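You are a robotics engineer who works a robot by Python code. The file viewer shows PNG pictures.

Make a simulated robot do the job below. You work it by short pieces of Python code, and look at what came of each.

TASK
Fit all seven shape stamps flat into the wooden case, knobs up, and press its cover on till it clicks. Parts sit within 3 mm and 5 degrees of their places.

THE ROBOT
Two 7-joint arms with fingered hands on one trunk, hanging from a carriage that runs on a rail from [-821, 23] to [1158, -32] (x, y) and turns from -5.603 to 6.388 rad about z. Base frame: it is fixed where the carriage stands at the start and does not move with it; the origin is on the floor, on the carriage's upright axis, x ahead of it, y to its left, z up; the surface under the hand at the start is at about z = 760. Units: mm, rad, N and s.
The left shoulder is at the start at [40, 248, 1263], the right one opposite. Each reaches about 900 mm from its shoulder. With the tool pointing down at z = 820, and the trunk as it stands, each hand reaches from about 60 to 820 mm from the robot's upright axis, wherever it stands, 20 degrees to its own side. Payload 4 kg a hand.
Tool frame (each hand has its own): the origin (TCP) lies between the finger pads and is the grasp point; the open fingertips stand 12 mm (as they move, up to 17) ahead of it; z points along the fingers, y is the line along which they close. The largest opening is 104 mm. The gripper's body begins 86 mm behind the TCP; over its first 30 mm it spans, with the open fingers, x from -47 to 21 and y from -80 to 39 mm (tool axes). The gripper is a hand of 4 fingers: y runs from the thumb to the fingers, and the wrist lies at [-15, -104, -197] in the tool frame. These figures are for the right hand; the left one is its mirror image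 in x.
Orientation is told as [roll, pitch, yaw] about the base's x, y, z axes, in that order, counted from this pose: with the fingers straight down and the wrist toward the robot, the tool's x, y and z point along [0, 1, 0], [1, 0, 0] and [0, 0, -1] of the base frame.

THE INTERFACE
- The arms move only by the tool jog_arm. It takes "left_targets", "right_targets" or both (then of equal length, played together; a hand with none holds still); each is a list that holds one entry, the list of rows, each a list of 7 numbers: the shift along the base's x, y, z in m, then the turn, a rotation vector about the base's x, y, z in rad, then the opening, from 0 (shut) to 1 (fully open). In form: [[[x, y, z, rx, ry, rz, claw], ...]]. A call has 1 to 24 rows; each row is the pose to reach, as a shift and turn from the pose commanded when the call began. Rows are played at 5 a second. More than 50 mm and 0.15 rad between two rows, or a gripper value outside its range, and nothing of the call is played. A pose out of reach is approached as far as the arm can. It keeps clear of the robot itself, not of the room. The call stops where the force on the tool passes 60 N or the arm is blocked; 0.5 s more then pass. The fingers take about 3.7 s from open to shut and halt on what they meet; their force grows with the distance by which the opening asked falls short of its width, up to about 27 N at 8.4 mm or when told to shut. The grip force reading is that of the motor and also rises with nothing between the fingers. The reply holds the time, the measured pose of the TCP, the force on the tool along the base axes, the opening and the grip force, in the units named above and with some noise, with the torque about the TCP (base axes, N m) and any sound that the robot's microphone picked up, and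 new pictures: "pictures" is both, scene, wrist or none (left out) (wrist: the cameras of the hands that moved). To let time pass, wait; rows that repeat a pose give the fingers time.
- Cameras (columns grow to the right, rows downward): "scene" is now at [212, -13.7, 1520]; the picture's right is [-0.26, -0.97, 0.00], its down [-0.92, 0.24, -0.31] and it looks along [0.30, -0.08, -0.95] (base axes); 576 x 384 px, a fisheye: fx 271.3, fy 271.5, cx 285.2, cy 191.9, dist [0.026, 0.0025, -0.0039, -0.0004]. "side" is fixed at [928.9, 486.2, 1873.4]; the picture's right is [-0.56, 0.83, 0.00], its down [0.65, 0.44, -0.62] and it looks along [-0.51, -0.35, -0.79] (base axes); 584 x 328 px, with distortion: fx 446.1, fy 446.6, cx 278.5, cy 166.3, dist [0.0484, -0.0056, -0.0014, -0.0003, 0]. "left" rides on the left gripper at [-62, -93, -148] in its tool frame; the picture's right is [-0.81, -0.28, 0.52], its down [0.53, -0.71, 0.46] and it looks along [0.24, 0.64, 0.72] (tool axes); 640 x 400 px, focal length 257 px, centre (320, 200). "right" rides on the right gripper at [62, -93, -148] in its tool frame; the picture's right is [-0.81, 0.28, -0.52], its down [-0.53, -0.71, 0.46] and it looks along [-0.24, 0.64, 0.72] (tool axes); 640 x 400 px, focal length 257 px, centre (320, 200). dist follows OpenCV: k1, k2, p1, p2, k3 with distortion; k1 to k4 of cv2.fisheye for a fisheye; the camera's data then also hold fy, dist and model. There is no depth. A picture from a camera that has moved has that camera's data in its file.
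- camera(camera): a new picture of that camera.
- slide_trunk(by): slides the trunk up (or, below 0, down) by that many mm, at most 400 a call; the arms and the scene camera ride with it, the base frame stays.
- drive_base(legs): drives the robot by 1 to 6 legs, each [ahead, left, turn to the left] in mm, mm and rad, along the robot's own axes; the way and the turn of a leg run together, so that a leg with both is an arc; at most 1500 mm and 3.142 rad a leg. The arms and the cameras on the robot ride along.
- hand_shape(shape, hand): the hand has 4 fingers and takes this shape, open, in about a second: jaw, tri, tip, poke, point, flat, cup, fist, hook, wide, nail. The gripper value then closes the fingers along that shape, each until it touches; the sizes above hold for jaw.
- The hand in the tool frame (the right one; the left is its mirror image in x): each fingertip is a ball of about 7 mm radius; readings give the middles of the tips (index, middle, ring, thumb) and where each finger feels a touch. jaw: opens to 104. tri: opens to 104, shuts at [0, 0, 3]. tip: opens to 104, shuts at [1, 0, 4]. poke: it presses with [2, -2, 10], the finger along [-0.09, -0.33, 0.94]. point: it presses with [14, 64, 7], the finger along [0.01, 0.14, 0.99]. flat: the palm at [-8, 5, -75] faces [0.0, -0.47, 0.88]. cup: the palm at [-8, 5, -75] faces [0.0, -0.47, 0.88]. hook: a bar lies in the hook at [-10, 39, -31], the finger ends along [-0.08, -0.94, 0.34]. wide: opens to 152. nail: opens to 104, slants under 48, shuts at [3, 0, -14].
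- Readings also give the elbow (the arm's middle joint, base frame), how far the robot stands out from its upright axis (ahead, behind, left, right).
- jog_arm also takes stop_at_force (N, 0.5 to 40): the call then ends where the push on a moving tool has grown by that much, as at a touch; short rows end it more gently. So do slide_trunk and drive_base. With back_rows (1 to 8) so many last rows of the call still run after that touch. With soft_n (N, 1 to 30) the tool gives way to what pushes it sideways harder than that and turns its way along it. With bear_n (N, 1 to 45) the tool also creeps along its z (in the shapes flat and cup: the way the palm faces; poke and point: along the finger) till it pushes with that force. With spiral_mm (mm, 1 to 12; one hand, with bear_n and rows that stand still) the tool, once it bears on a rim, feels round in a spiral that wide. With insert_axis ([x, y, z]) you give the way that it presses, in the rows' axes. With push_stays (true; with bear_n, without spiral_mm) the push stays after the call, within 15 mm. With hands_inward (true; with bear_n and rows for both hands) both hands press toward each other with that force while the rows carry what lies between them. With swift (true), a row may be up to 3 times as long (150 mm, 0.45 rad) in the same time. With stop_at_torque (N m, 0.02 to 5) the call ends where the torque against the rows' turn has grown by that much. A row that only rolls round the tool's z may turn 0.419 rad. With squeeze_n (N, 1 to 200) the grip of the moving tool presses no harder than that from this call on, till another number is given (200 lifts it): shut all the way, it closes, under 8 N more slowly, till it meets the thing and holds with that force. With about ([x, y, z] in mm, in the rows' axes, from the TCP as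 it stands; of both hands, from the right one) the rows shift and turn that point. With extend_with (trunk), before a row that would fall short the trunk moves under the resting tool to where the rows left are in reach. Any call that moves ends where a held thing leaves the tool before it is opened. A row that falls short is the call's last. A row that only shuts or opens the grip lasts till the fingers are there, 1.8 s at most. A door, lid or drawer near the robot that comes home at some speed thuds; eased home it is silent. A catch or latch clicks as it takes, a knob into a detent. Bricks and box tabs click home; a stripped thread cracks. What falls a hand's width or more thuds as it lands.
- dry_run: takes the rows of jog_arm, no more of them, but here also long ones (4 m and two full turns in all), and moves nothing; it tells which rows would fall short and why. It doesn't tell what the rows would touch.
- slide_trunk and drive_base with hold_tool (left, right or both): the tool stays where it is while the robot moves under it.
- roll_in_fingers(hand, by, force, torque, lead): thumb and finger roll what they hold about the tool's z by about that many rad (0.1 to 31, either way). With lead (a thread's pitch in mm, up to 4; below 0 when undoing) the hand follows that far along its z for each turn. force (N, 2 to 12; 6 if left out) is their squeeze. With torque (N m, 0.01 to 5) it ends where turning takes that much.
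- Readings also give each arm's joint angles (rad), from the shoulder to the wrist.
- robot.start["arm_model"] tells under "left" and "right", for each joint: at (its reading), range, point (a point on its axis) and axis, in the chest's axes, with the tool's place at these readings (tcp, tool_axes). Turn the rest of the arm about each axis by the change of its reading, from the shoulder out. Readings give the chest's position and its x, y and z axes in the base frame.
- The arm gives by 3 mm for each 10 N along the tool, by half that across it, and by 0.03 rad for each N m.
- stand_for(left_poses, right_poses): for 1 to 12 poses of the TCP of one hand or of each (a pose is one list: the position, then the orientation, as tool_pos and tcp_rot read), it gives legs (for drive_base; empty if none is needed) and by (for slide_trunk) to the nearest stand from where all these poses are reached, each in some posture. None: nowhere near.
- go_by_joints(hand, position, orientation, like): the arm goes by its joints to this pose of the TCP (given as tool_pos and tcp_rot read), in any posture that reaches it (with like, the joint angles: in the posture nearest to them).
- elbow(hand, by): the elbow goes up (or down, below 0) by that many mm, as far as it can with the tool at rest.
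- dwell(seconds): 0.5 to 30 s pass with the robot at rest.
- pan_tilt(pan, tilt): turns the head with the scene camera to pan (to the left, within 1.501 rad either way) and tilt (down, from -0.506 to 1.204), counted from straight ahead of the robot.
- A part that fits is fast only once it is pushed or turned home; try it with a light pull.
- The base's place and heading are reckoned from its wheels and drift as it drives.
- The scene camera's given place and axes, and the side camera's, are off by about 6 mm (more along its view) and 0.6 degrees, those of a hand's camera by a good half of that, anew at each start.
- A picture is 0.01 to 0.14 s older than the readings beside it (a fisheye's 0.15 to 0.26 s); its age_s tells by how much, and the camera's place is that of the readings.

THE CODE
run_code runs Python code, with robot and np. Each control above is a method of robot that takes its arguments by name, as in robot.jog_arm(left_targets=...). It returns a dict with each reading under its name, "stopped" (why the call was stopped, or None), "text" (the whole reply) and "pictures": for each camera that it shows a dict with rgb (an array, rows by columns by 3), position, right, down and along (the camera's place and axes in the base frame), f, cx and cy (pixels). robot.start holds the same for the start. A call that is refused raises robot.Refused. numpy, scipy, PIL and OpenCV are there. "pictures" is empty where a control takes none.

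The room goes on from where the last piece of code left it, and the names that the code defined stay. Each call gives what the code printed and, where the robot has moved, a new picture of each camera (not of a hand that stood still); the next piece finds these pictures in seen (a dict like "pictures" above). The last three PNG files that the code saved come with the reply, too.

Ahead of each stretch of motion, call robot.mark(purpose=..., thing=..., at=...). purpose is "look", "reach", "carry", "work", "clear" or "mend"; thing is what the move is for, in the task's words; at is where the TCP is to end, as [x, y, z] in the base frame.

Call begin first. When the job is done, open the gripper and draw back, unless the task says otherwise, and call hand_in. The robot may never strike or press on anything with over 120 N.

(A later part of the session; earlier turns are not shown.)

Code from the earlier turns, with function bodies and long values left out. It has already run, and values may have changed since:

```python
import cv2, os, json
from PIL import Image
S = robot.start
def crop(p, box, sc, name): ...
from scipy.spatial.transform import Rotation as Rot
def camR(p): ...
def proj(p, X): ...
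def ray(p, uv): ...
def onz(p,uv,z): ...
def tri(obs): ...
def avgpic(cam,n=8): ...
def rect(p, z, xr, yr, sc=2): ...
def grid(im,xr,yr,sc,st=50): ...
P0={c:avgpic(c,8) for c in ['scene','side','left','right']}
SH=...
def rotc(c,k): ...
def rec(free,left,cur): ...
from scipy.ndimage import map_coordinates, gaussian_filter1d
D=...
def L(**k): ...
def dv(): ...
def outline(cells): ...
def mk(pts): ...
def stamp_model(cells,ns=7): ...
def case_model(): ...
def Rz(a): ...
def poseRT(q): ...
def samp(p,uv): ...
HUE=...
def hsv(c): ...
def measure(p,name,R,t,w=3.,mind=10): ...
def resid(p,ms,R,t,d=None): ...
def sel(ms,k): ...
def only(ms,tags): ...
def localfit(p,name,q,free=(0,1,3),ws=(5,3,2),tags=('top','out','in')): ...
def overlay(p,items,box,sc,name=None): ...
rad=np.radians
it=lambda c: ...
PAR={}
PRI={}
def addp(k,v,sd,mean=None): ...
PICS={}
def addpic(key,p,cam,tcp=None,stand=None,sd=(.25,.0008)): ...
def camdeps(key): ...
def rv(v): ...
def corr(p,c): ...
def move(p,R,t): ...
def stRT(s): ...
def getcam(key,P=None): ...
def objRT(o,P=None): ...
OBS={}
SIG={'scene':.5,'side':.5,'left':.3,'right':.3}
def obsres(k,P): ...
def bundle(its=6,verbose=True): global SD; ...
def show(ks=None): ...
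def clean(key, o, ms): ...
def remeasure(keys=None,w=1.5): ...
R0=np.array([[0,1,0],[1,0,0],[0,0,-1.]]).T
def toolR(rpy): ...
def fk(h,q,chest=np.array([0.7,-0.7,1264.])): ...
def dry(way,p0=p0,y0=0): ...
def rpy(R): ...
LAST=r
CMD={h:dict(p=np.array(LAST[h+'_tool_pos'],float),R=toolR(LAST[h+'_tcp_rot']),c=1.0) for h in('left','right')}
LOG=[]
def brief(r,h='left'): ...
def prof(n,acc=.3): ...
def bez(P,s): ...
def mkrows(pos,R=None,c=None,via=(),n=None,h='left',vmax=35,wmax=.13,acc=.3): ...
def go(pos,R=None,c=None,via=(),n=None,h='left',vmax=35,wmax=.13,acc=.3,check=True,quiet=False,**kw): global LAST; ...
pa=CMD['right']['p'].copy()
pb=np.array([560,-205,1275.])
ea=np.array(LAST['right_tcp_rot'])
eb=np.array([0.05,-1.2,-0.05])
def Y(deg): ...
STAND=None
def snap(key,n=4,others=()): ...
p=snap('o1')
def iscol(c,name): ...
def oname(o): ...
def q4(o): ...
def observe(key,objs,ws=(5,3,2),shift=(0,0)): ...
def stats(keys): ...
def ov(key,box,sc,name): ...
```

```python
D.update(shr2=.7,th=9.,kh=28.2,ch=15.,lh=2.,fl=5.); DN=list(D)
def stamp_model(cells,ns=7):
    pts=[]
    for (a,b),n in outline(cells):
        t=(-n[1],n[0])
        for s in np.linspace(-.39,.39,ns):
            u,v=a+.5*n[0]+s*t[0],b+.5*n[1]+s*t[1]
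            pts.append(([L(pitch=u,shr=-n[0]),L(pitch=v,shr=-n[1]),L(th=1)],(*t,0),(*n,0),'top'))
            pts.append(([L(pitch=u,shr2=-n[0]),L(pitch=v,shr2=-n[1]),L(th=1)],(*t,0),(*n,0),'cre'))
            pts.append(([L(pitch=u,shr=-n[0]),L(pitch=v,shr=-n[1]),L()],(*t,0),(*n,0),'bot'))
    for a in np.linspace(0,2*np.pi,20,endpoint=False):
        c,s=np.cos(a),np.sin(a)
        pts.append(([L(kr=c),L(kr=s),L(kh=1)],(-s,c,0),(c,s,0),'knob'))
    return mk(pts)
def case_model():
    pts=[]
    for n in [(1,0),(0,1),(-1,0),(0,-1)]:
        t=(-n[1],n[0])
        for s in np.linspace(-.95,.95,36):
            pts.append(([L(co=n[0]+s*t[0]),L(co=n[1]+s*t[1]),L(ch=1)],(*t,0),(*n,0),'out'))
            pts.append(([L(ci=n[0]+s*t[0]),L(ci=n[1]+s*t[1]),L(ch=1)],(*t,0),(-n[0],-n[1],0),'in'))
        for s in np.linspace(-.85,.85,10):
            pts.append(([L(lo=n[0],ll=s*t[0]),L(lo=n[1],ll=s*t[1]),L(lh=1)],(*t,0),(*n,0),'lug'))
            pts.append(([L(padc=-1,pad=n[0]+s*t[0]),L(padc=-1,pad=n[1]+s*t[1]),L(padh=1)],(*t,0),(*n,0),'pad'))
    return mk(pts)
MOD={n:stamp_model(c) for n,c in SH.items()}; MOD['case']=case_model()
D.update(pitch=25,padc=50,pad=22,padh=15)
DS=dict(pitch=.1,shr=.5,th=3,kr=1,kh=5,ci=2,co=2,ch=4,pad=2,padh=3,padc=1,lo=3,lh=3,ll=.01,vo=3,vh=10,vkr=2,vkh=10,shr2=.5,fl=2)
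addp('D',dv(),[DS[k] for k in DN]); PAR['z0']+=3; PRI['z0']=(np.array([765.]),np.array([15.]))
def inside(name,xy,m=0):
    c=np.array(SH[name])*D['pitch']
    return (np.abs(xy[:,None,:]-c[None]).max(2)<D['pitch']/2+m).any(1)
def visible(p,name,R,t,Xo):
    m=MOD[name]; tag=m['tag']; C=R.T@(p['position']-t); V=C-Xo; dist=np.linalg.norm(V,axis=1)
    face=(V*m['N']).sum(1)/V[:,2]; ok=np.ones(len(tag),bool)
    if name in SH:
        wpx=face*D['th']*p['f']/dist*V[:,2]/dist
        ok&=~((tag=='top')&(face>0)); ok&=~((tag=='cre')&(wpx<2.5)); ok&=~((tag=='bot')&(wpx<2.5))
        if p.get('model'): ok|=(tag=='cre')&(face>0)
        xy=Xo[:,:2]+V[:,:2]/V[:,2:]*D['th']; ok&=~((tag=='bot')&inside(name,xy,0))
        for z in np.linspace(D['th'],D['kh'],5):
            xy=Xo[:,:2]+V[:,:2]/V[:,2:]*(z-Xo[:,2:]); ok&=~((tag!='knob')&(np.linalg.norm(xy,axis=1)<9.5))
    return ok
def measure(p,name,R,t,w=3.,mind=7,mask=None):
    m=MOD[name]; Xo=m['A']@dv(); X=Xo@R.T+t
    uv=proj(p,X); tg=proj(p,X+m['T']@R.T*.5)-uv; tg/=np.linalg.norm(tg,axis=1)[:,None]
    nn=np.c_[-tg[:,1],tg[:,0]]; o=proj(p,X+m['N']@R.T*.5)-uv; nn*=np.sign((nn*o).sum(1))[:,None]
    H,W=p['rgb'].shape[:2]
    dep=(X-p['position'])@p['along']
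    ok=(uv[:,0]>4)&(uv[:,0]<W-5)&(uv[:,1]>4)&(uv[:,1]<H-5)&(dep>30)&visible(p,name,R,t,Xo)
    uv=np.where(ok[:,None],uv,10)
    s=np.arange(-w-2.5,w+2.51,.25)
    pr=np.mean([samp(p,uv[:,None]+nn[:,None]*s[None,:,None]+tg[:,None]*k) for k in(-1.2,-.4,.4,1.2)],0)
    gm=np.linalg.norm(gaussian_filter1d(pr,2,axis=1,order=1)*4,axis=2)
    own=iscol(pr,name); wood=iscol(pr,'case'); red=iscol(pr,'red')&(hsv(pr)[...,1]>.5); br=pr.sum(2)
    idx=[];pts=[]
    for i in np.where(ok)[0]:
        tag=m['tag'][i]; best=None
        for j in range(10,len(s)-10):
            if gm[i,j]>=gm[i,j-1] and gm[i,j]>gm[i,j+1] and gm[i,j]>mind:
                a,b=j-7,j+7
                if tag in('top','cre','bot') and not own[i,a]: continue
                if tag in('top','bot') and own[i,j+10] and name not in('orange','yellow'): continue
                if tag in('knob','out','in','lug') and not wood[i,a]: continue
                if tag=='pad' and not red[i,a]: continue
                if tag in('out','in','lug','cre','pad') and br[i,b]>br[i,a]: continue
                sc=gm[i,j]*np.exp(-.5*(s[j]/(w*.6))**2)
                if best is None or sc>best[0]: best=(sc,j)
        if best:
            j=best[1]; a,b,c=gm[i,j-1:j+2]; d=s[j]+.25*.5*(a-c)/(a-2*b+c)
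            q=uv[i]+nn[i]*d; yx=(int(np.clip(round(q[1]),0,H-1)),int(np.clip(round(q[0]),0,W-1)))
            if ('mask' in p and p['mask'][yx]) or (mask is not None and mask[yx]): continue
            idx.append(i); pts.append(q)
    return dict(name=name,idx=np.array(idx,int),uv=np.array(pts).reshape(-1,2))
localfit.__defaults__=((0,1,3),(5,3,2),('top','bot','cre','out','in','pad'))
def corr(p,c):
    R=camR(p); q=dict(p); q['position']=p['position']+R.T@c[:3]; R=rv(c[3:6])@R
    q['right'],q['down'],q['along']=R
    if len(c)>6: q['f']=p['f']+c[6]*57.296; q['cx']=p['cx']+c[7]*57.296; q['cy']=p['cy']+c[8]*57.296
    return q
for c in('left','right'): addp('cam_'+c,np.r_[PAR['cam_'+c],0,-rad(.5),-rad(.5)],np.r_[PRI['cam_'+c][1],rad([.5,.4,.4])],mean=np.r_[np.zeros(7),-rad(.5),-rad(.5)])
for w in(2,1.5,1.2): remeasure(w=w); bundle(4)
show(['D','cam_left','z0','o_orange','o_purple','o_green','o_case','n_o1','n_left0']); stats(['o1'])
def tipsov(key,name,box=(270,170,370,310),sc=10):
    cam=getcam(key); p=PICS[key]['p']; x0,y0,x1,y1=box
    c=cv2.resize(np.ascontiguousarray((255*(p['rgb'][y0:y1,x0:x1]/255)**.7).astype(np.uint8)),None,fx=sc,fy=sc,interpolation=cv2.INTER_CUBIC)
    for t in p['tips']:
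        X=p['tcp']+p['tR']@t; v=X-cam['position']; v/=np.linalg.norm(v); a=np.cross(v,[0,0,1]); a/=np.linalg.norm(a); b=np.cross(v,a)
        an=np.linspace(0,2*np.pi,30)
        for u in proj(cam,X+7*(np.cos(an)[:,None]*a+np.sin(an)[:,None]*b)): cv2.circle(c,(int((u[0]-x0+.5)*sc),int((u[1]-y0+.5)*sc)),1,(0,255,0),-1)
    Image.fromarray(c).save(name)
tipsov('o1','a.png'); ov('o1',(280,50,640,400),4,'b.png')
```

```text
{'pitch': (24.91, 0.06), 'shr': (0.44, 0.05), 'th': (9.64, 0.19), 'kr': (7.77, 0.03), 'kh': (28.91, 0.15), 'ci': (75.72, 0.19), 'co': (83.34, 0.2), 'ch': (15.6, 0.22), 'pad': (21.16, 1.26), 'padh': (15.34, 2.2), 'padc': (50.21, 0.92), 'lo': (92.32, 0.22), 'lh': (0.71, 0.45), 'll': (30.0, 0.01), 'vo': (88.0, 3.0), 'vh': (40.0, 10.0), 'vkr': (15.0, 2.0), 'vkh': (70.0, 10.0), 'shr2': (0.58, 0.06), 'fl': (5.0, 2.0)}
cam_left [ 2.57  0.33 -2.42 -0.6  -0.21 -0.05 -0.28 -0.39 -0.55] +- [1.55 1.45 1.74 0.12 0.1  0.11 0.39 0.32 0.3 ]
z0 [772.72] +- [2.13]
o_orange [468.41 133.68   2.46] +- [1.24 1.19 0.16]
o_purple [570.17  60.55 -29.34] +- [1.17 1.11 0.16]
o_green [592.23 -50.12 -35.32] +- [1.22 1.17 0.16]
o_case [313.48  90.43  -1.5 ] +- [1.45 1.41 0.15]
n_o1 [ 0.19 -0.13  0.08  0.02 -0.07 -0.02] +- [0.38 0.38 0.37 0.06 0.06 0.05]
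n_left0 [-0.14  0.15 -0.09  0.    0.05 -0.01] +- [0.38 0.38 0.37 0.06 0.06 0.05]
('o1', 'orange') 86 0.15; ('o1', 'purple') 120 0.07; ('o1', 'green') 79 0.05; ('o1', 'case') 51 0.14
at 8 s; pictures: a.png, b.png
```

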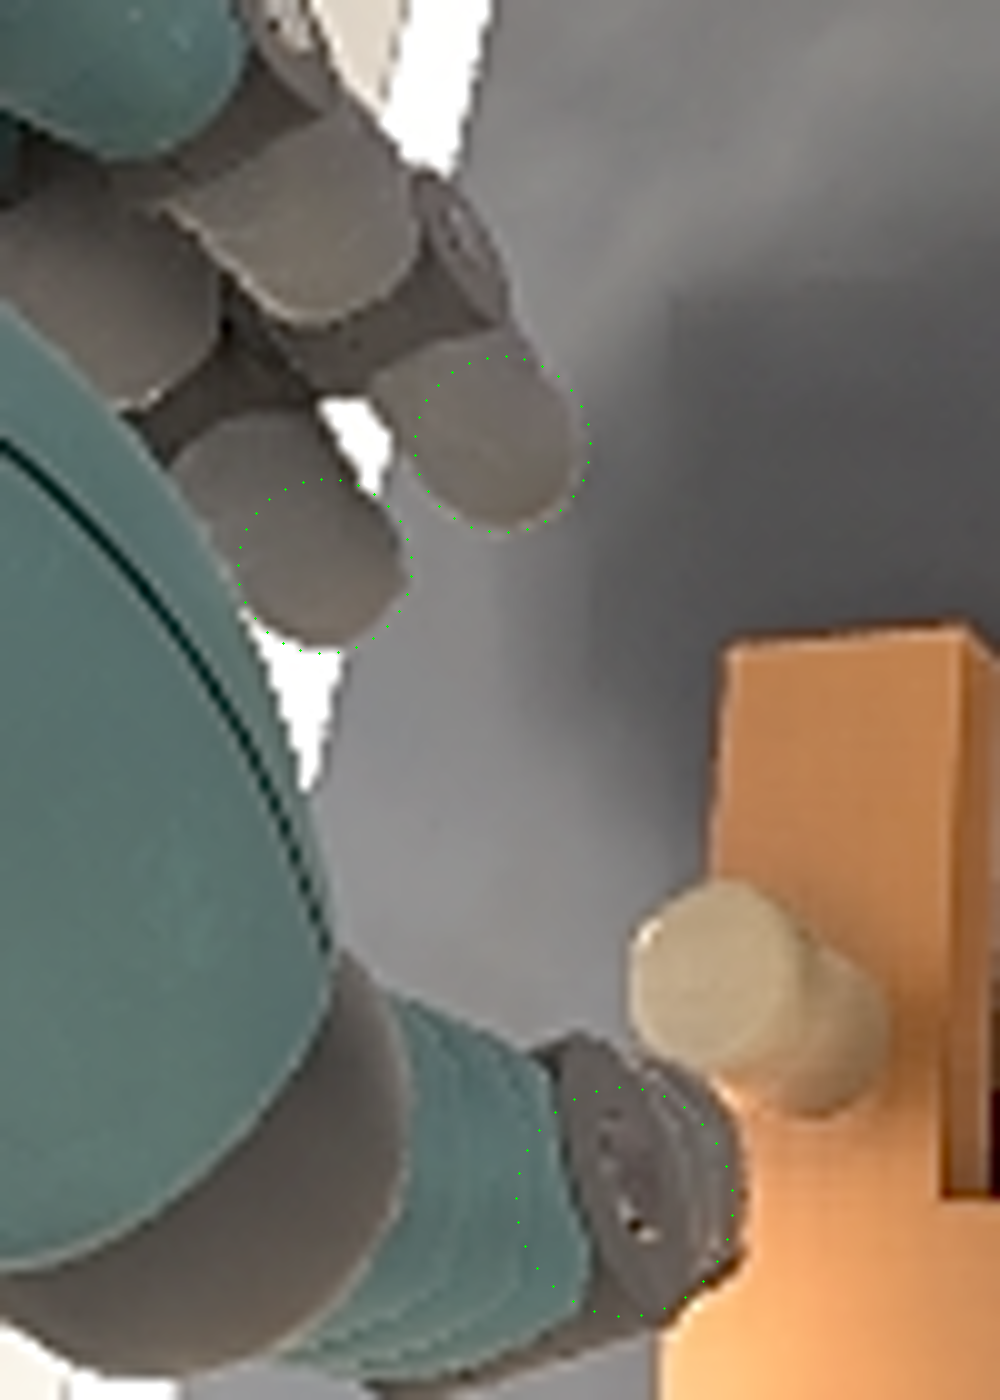

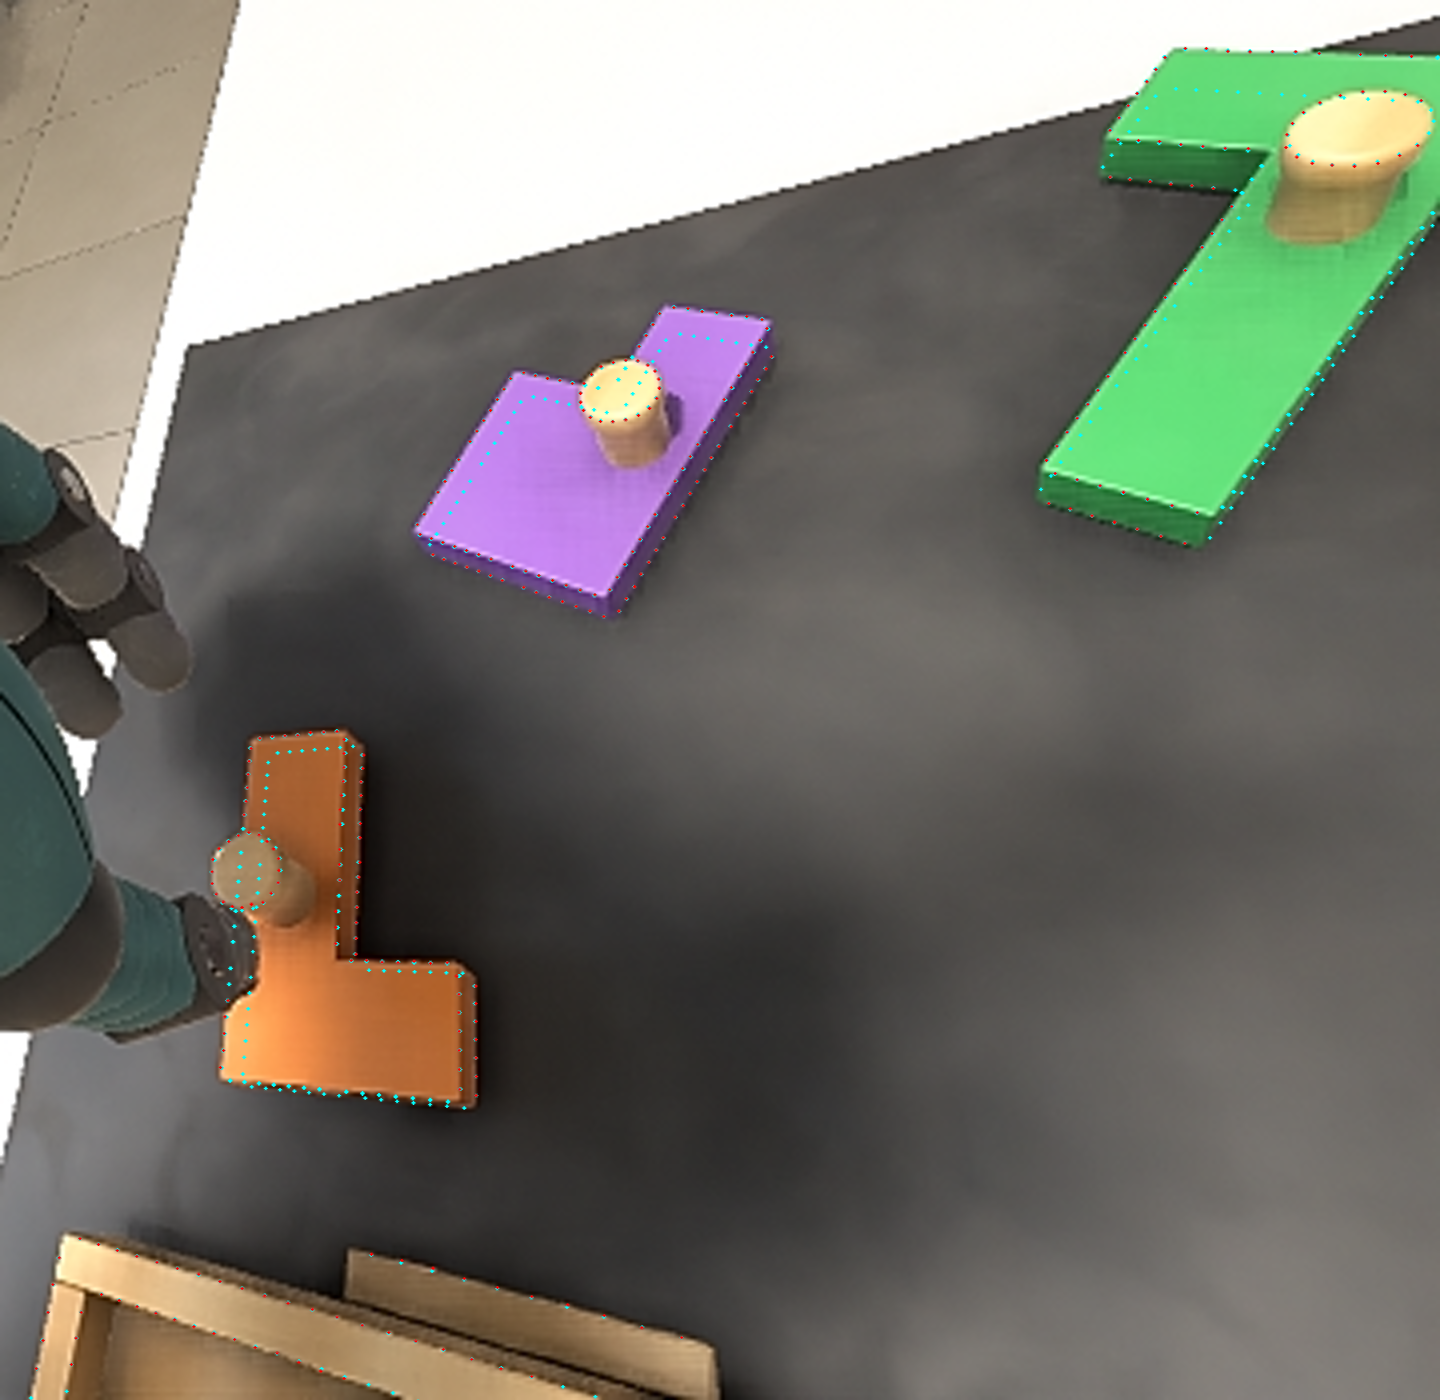

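```python
r=go([468.6,133.4,796.5],Y(30),via=[[468.6,133.4,820]],n=7,stop_at_force=3)
p=snap('o2'); observe('o2',['orange','purple','green','case'],ws=(3,2))
bundle(3); remeasure(['o2'],1.2); bundle(3); show(['D','cam_left','z0','o_orange','n_o2']); stats(['o2'])
print(p['tR'].T@(p['position']-p['tcp']))
tipsov('o2','a.png',(270,170,400,330),8)
```

```text
time_s: 9.8 | tool_pos: [469.3, 135.1, 797.6] | tcp_rot: [-0.001, 0.0, 0.519] | wrist_force: [0.2, 0.1, -1.2] | wrist_torque: [-0.02, 0.01, -0.03] | opening: 43.1 | gripper_force: 0.0 | shape: tri | fingertips: [[-9.2, 29.7, 4.5], [8.4, 28.4, 3.7], [25.5, -7.0, -54.7], [0.6, -30.3, 3.1]] | joint angles: [0.14, 0.302, -0.686, 1.866, -0.284, -1.553, 1.208] | elbow: [105.4, 324.3, 955.0] | left joints allow a turn about the tool's z of: [4.538, -1.047] | stands out: [579.0, 94.0, 400.0, 383.0] | stops so far: 1
  rows 7 err [0.7 1.7 1.1] [-0.05 -0.03 -0.26] stopped None
o2 orange [0.34 0.17] -0.15 (54, 0.12)
o2 purple [0.11 0.26] 0.03 (98, 0.1)
o2 green [-0.02  0.47] 0.01 (60, 0.19)
o2 case [0.2 0.3] 0.07 (41, 0.12)
{'pitch': (24.92, 0.05), 'shr': (0.45, 0.04), 'th': (9.77, 0.13), 'kr': (7.81, 0.03), 'kh': (29.03, 0.11), 'ci': (75.72, 0.17), 'co': (83.37, 0.18), 'ch': (15.81, 0.18), 'pad': (21.14, 1.26), 'padh': (15.42, 2.2), 'padc': (50.22, 0.92), 'lo': (92.45, 0.2), 'lh': (0.53, 0.43), 'll': (30.0, 0.01), 'vo': (88.0, 3.0), 'vh': (40.0, 10.0), 'vkr': (15.0, 2.0), 'vkh': (70.0, 10.0), 'shr2': (0.58, 0.05), 'fl': (5.0, 2.0)}
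cam_left [ 2.81  0.76 -2.83 -0.68 -0.21 -0.01 -0.08 -0.18 -0.67] +- [1.51 1.4  1.66 0.11 0.09 0.11 0.36 0.3  0.27]
z0 [772.47] +- [2.07]
o_orange [468.37 133.72   2.47] +- [1.13 1.13 0.15]
n_o2 [-0.07 -0.06  0.01 -0.02 -0.05 -0.03] +- [0.21 0.21 0.21 0.04 0.04 0.04]
('o2', 'orange') 71 0.12; ('o2', 'purple') 117 0.07; ('o2', 'green') 68 0.06; ('o2', 'case') 51 0.10
[ -63.00999508  -92.57034186 -148.03706403]
at 10 s; pictures: scene, left, side, a.png
```

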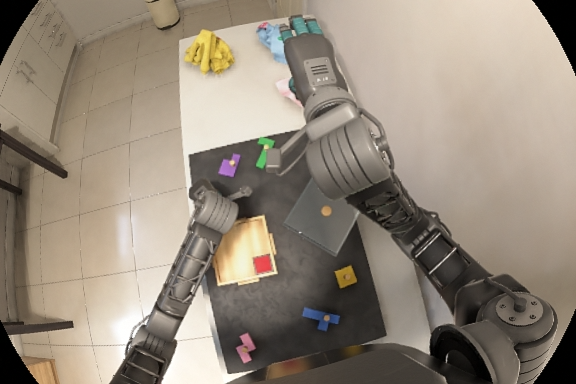

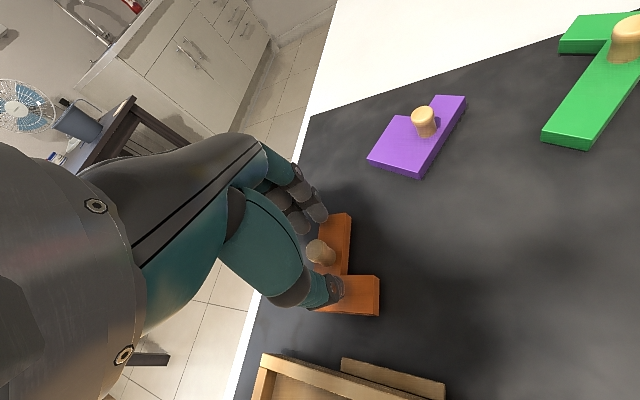

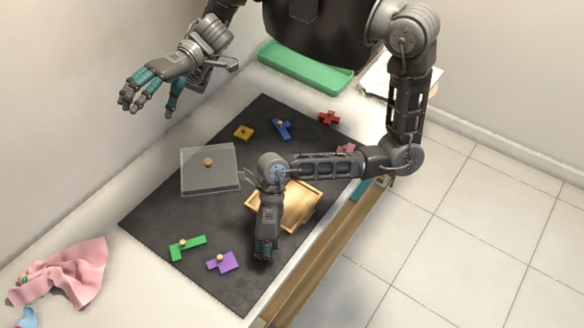

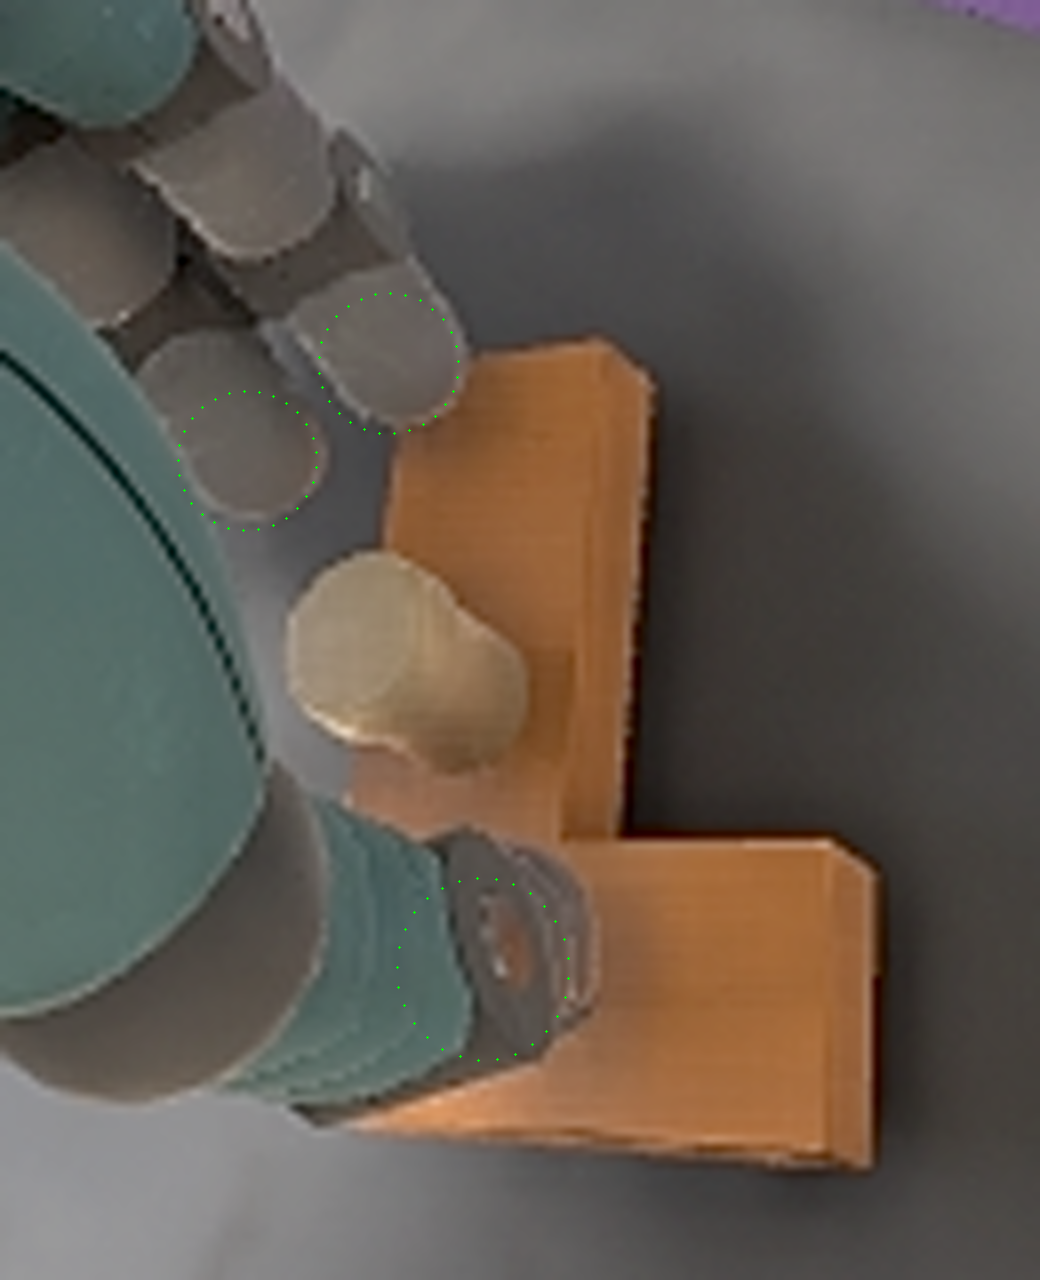

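```python
CTp=np.array([-61.9,-92.6,-148.0])
def meanR(Rs): u,s,vt=np.linalg.svd(np.mean(Rs,0)); return u@vt
CTR=meanR([camR(P0['left'])@toolR(S['left_tcp_rot'])]+[camR(PICS[k]['p'])@PICS[k]['p']['tR'] for k in('o1','o2')])
def tool_of(p):
    R=camR(p).T@CTR; return R,p['position']-R@CTp
def snap(key,n=4):
    p=avgpic('left',n); p['rtcp']=np.array(LAST['left_tool_pos']); p['rtR']=toolR(LAST['left_tcp_rot']); p['tR'],p['tcp']=tool_of(p)
    p['tips']=np.array(LAST['left_fingertips']); p['cmd']=dict(CMD['left']); p['q']=LAST['left_joint angles']
    addpic(key,p,'left',p['tcp'],STAND,sd=(.35,.001))
    print('  snap',key,'tcp',p['tcp'].round(2),'minus cmd',(p['tcp']-CMD['left']['p']).round(2),np.degrees(Rot.from_matrix(p['tR']@CMD['left']['R'].T).as_rotvec()).round(2))
    return p
print([tool_of(PICS[k]['p'])[1].round(2) for k in('left0','o1','o2')])
d=np.array([468.5,133.8,796.7])-tool_of(p)[1]
def grip(c,d=(0,0,0),n=3,**kw):
    global LAST
    d=np.array(d,float)
    r=robot.jog_arm(left_targets=[[[*map(float,d/1000),0,0,0,float(c)]]*n],**kw); LAST=r; CMD['left']['p']=CMD['left']['p']+d; CMD['left']['c']=c; brief(r); return r
r=grip(0,d,n=3,squeeze_n=10)
p=snap('o3'); tipsov('o3','a.png',(270,170,400,330),8)
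cam=getcam('o3'); q,ms,st=localfit(cam,'orange',q4('orange')); print(q-q4('orange'),st)
```

```text
[array([ 489.87,  339.55, 1025.98]), array([471.48, 136.33, 835.46]), array([469.7 , 134.38, 797.73])]
time_s: 10.9 | tool_pos: [466.8, 134.2, 797.1] | tcp_rot: [-0.001, 0.0, 0.519] | wrist_force: [0.6, 1.1, 0.0] | mean force: [-0.39, -0.1, -0.03] | wrist_torque: [0.01, 0.0, 0.0] | opening: 19.2 | gripper_force: 0.0 | shape: tri | fingertips: [[-9.2, 15.5, 4.0], [9.2, 14.4, 3.8], [25.5, -7.0, -54.7], [-0.2, -19.3, 3.5]] | joint angles: [0.136, 0.3, -0.689, 1.866, -0.288, -1.552, 1.211] | elbow: [107.4, 326.4, 952.9] | left joints allow a turn about the tool's z of: [4.538, -1.047] | stands out: [579.0, 94.0, 399.0, 383.0] | stops so far: 1
  snap o3 tcp [469.38 132.85 796.01] minus cmd [1.98 0.03 0.54] [-0.12 -0.14 -0.15]
[ 0.84687168 -0.77778812  0.         -0.00096282] (48, 0.15)
at 11 s; pictures: scene, left, side, a.png
```

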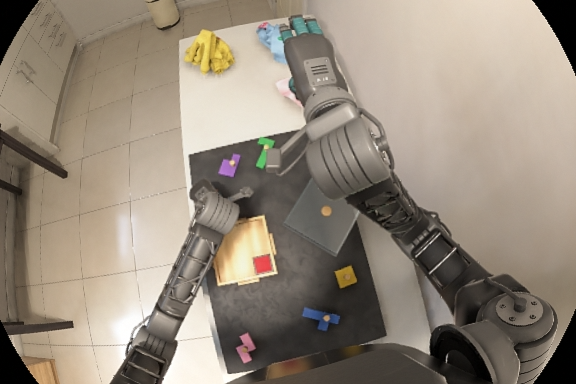

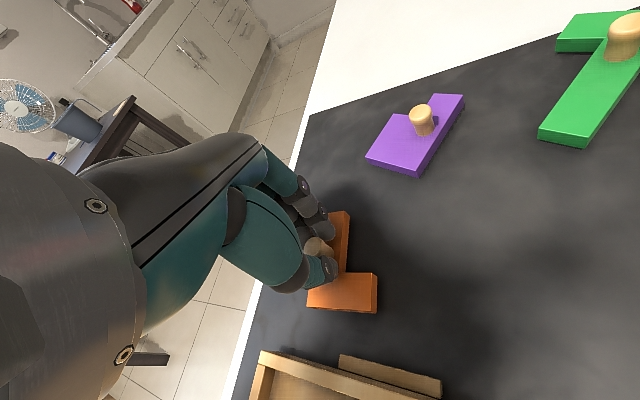

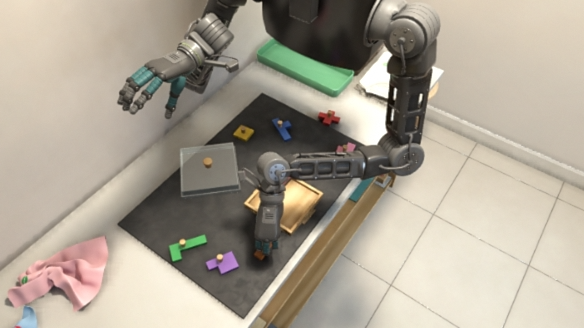

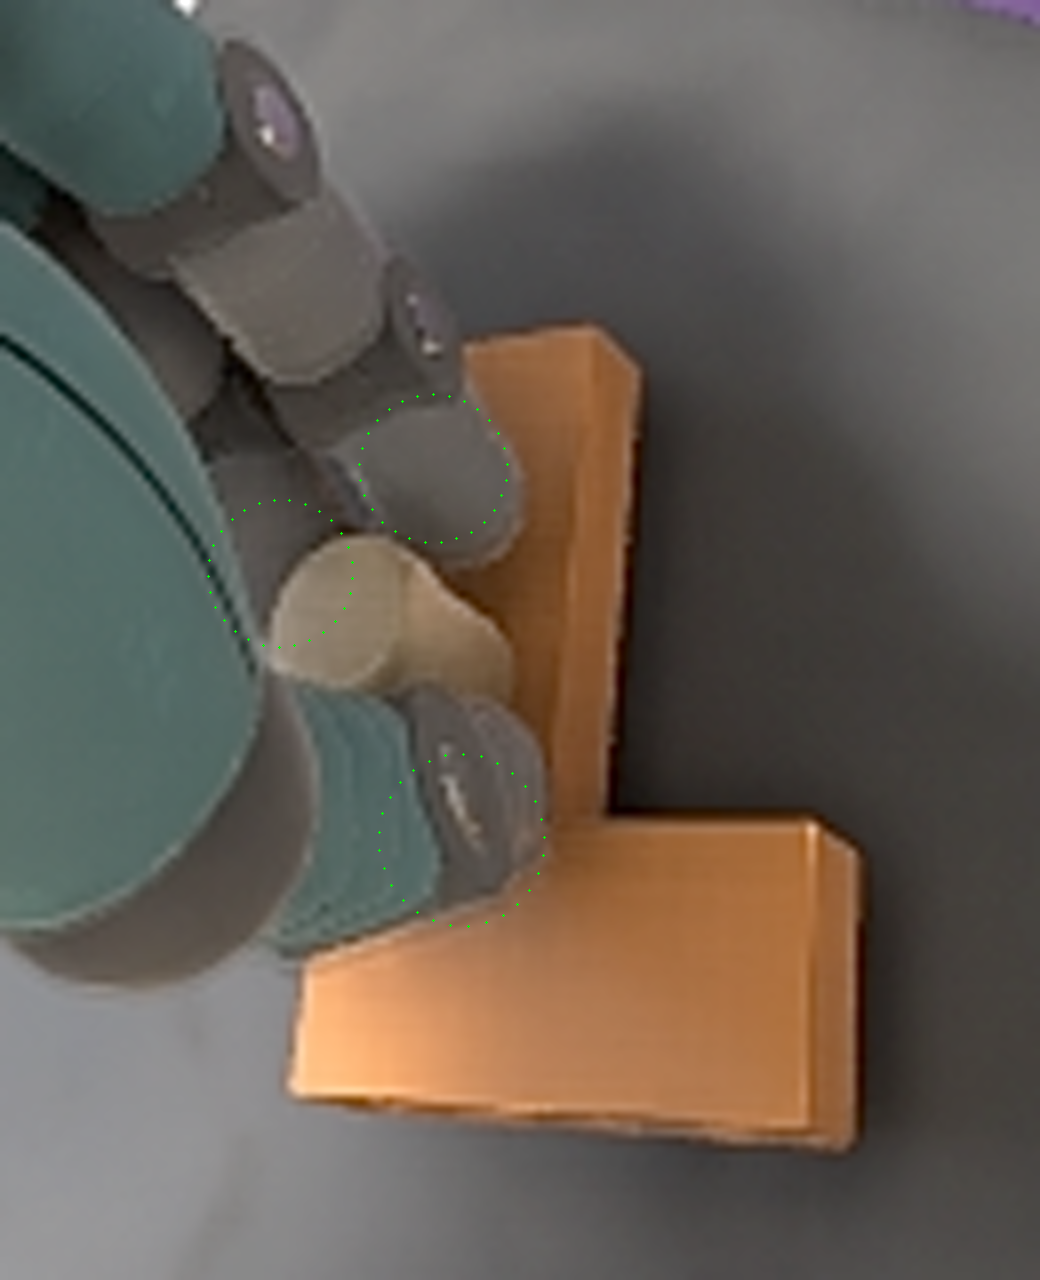

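```python
print(p['sd'])
for i in range(3):
    r=robot.camera(camera='left'); print({k:v for k,v in r.items() if k!='pictures'}, tool_of(r['pictures']['left'])[1].round(2), r['pictures']['left']['age_s'])
print(tool_of(seen['left'])[1])
p=snap('o3'); tipsov('o3','a.png',(270,170,400,330),8)
observe('o3',['purple','green','case'],ws=(3,2)); bundle(3); show(['n_o3'])
cam=getcam('o3'); q,ms,st=localfit(cam,'orange',q4('orange')); print(q-q4('orange'),st)
```

```text
[0. 0. 0.]
{'stopped': None, 'text': 'taken', 'taken': ''} [469.38 132.85 796.01] 0.021
{'stopped': None, 'text': 'taken', 'taken': ''} [469.38 132.85 796.01] 0.021
{'stopped': None, 'text': 'taken', 'taken': ''} [469.38 132.85 796.01] 0.021
[469.37897276 132.85264543 796.00668687]
  snap o3 tcp [469.38 132.85 796.01] minus cmd [1.98 0.03 0.54] [-0.12 -0.14 -0.15]
o3 purple [ 0.86 -0.23] 0.23 (98, 0.08)
o3 green [1.08 0.06] 0.1 (60, 0.07)
o3 case [ 1.23 -1.32] 0.04 (45, 0.08)
n_o3 [-0.8   0.21  0.51  0.06  0.03 -0.08] +- [0.18 0.19 0.19 0.04 0.04 0.03]
[-0.03967311 -0.1239107   0.         -0.00236081] (49, 0.13)
at 11 s; pictures: a.png
```

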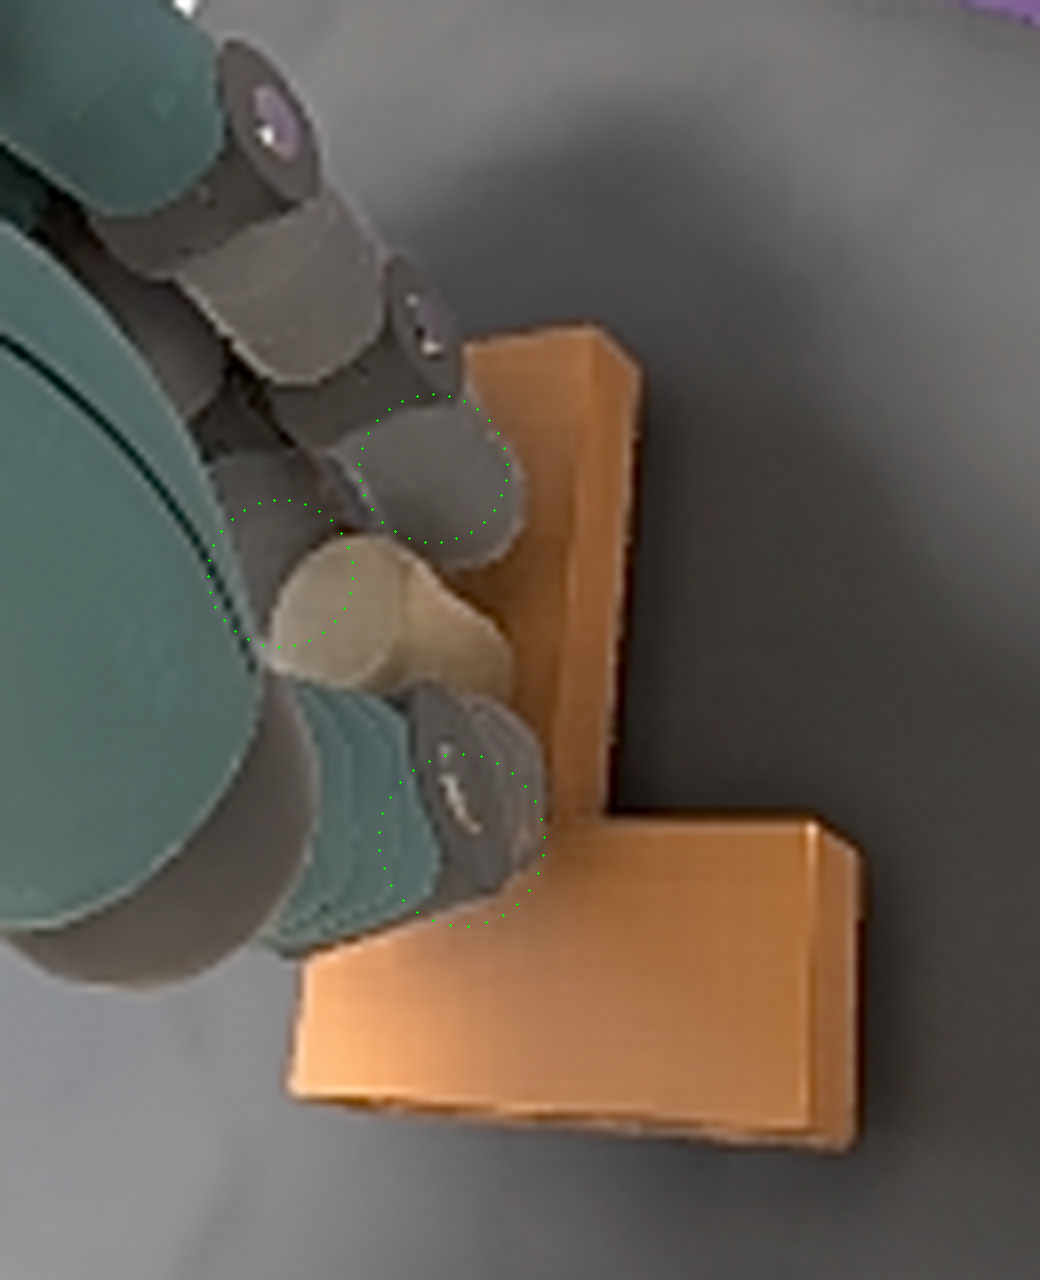

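```python
for k in PAR:
    if k.startswith('n_'): PRI[k]=(np.zeros(6),np.array([.6]*3+[.0015]*3))
def snap(key,n=4):
    p=avgpic('left',n); p['rtcp']=np.array(LAST['left_tool_pos']); p['rtR']=toolR(LAST['left_tcp_rot']); p['tR'],p['tcp']=tool_of(p)
    p['tips']=np.array(LAST['left_fingertips']); p['cmd']=dict(CMD['left']); p['q']=LAST['left_joint angles']
    addpic(key,p,'left',p['tcp'],STAND,sd=(.6,.0015)); return p
def tooltrue(key,P=None):
    P=P or PAR; e=PICS[key]; R,t=tool_of(e['p']); n=P['n_'+key]; Rn=rv(n[3:]); R=Rn@R; t=Rn@(t-e['tcp'])+e['tcp']+n[:3]
    if e['stand']: Rs,ts=stRT(P['st_'+e['stand']]); R=Rs@R; t=Rs@t+ts
    return R,t
def rvec(R): return Rot.from_matrix(R).as_rotvec()
def track(key):
    R,t=tooltrue(key); p=PICS[key]['p']; c=p['cmd']
    print('  ',key,'true',t.round(2),'true-cmd',(t-c['p']).round(2),np.degrees(rvec(R@c['R'].T)).round(2))
for k in('o1','o2','o3'): track(k)
robot.mark(purpose='carry',thing='orange L stamp',at=[377,127,802])
r=robot.jog_arm(left_targets=[[[0,0,z/1000,0,0,0,0] for z in(0,0,2,8,18,27,32)]]); LAST=r; CMD['left']['p']=CMD['left']['p']+[0,0,32]; brief(r)
p=snap('o4'); observe('o4',['purple','green','case'],ws=(3,2)); bundle(3); track('o4')
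cam=getcam('o4'); q0=np.r_[q4('orange'),0,0]; q0[2]+=32
q,ms,st=localfit(cam,'orange',q0,ws=(5,3)); print(q-q0,st)
q,ms,st=localfit(cam,'orange',q,free=range(6),ws=(3,2,1.5),tags=('top','bot','cre','knob')); print((q-q0)[:3],np.degrees((q-q0)[3:]),st)
overlay(cam,[('orange',poseRT(q),ms)],(270,180,400,330),8,'a.png');tipsov('o4','b.png',(270,180,400,330),8)
```

```text
o1 true [472.14 136.24 835.38] true-cmd [0.54 0.64 0.38] [-0.01 -0.13 -0.2 ]
   o2 true [469.93 134.25 797.55] true-cmd [1.33 0.85 1.05] [-0.01 -0.06 -0.22]
   o3 true [468.58 133.06 796.51] true-cmd [1.18 0.24 1.05] [-0.07 -0.11 -0.24]
time_s: 12.9 | tool_pos: [466.9, 131.7, 830.7] | tcp_rot: [-0.001, 0.0, 0.519] | wrist_force: [0.1, -0.7, -0.8] | wrist_torque: [-0.01, -0.02, 0.01] | opening: 7.5 | gripper_force: 7.3 | shape: tri | fingertips: [[-9.1, 7.1, 4.0], [8.9, 9.5, 3.6], [26.0, -5.3, -66.5], [-0.6, -11.5, 1.7]] | touch: [[-3.8, 4.2, 2.9], [6.2, 6.1, 2.6], -, [0.4, -7.8, 1.7]] | joint angles: [0.154, 0.295, -0.672, 1.939, -0.276, -1.634, 1.168] | elbow: [112.7, 324.4, 953.9] | left joints allow a turn about the tool's z of: [4.538, -0.873] | stands out: [579.0, 94.0, 397.0, 383.0] | stops so far: 1
o4 purple [-0.2   0.29] 0.01 (99, 0.07)
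o4 green [ 0.11 -0.27] -0.02 (63, 0.11)
o4 case [-1.08  0.83] -0.05 (52, 0.07)
   o4 true [467.86 132.21 829.35] true-cmd [ 0.46 -0.62  1.88] [-0.07 -0.13 -0.23]
[1.02494004 0.00748535 0.         0.05318812 0.         0.        ] (38, 0.12)
[-0.2570417  -1.39576717  1.91453969] [ 3.6595836  -2.69846372  0.79371542] (47, 0.09)
at 13 s; pictures: scene, left, side, a.png, b.png
```

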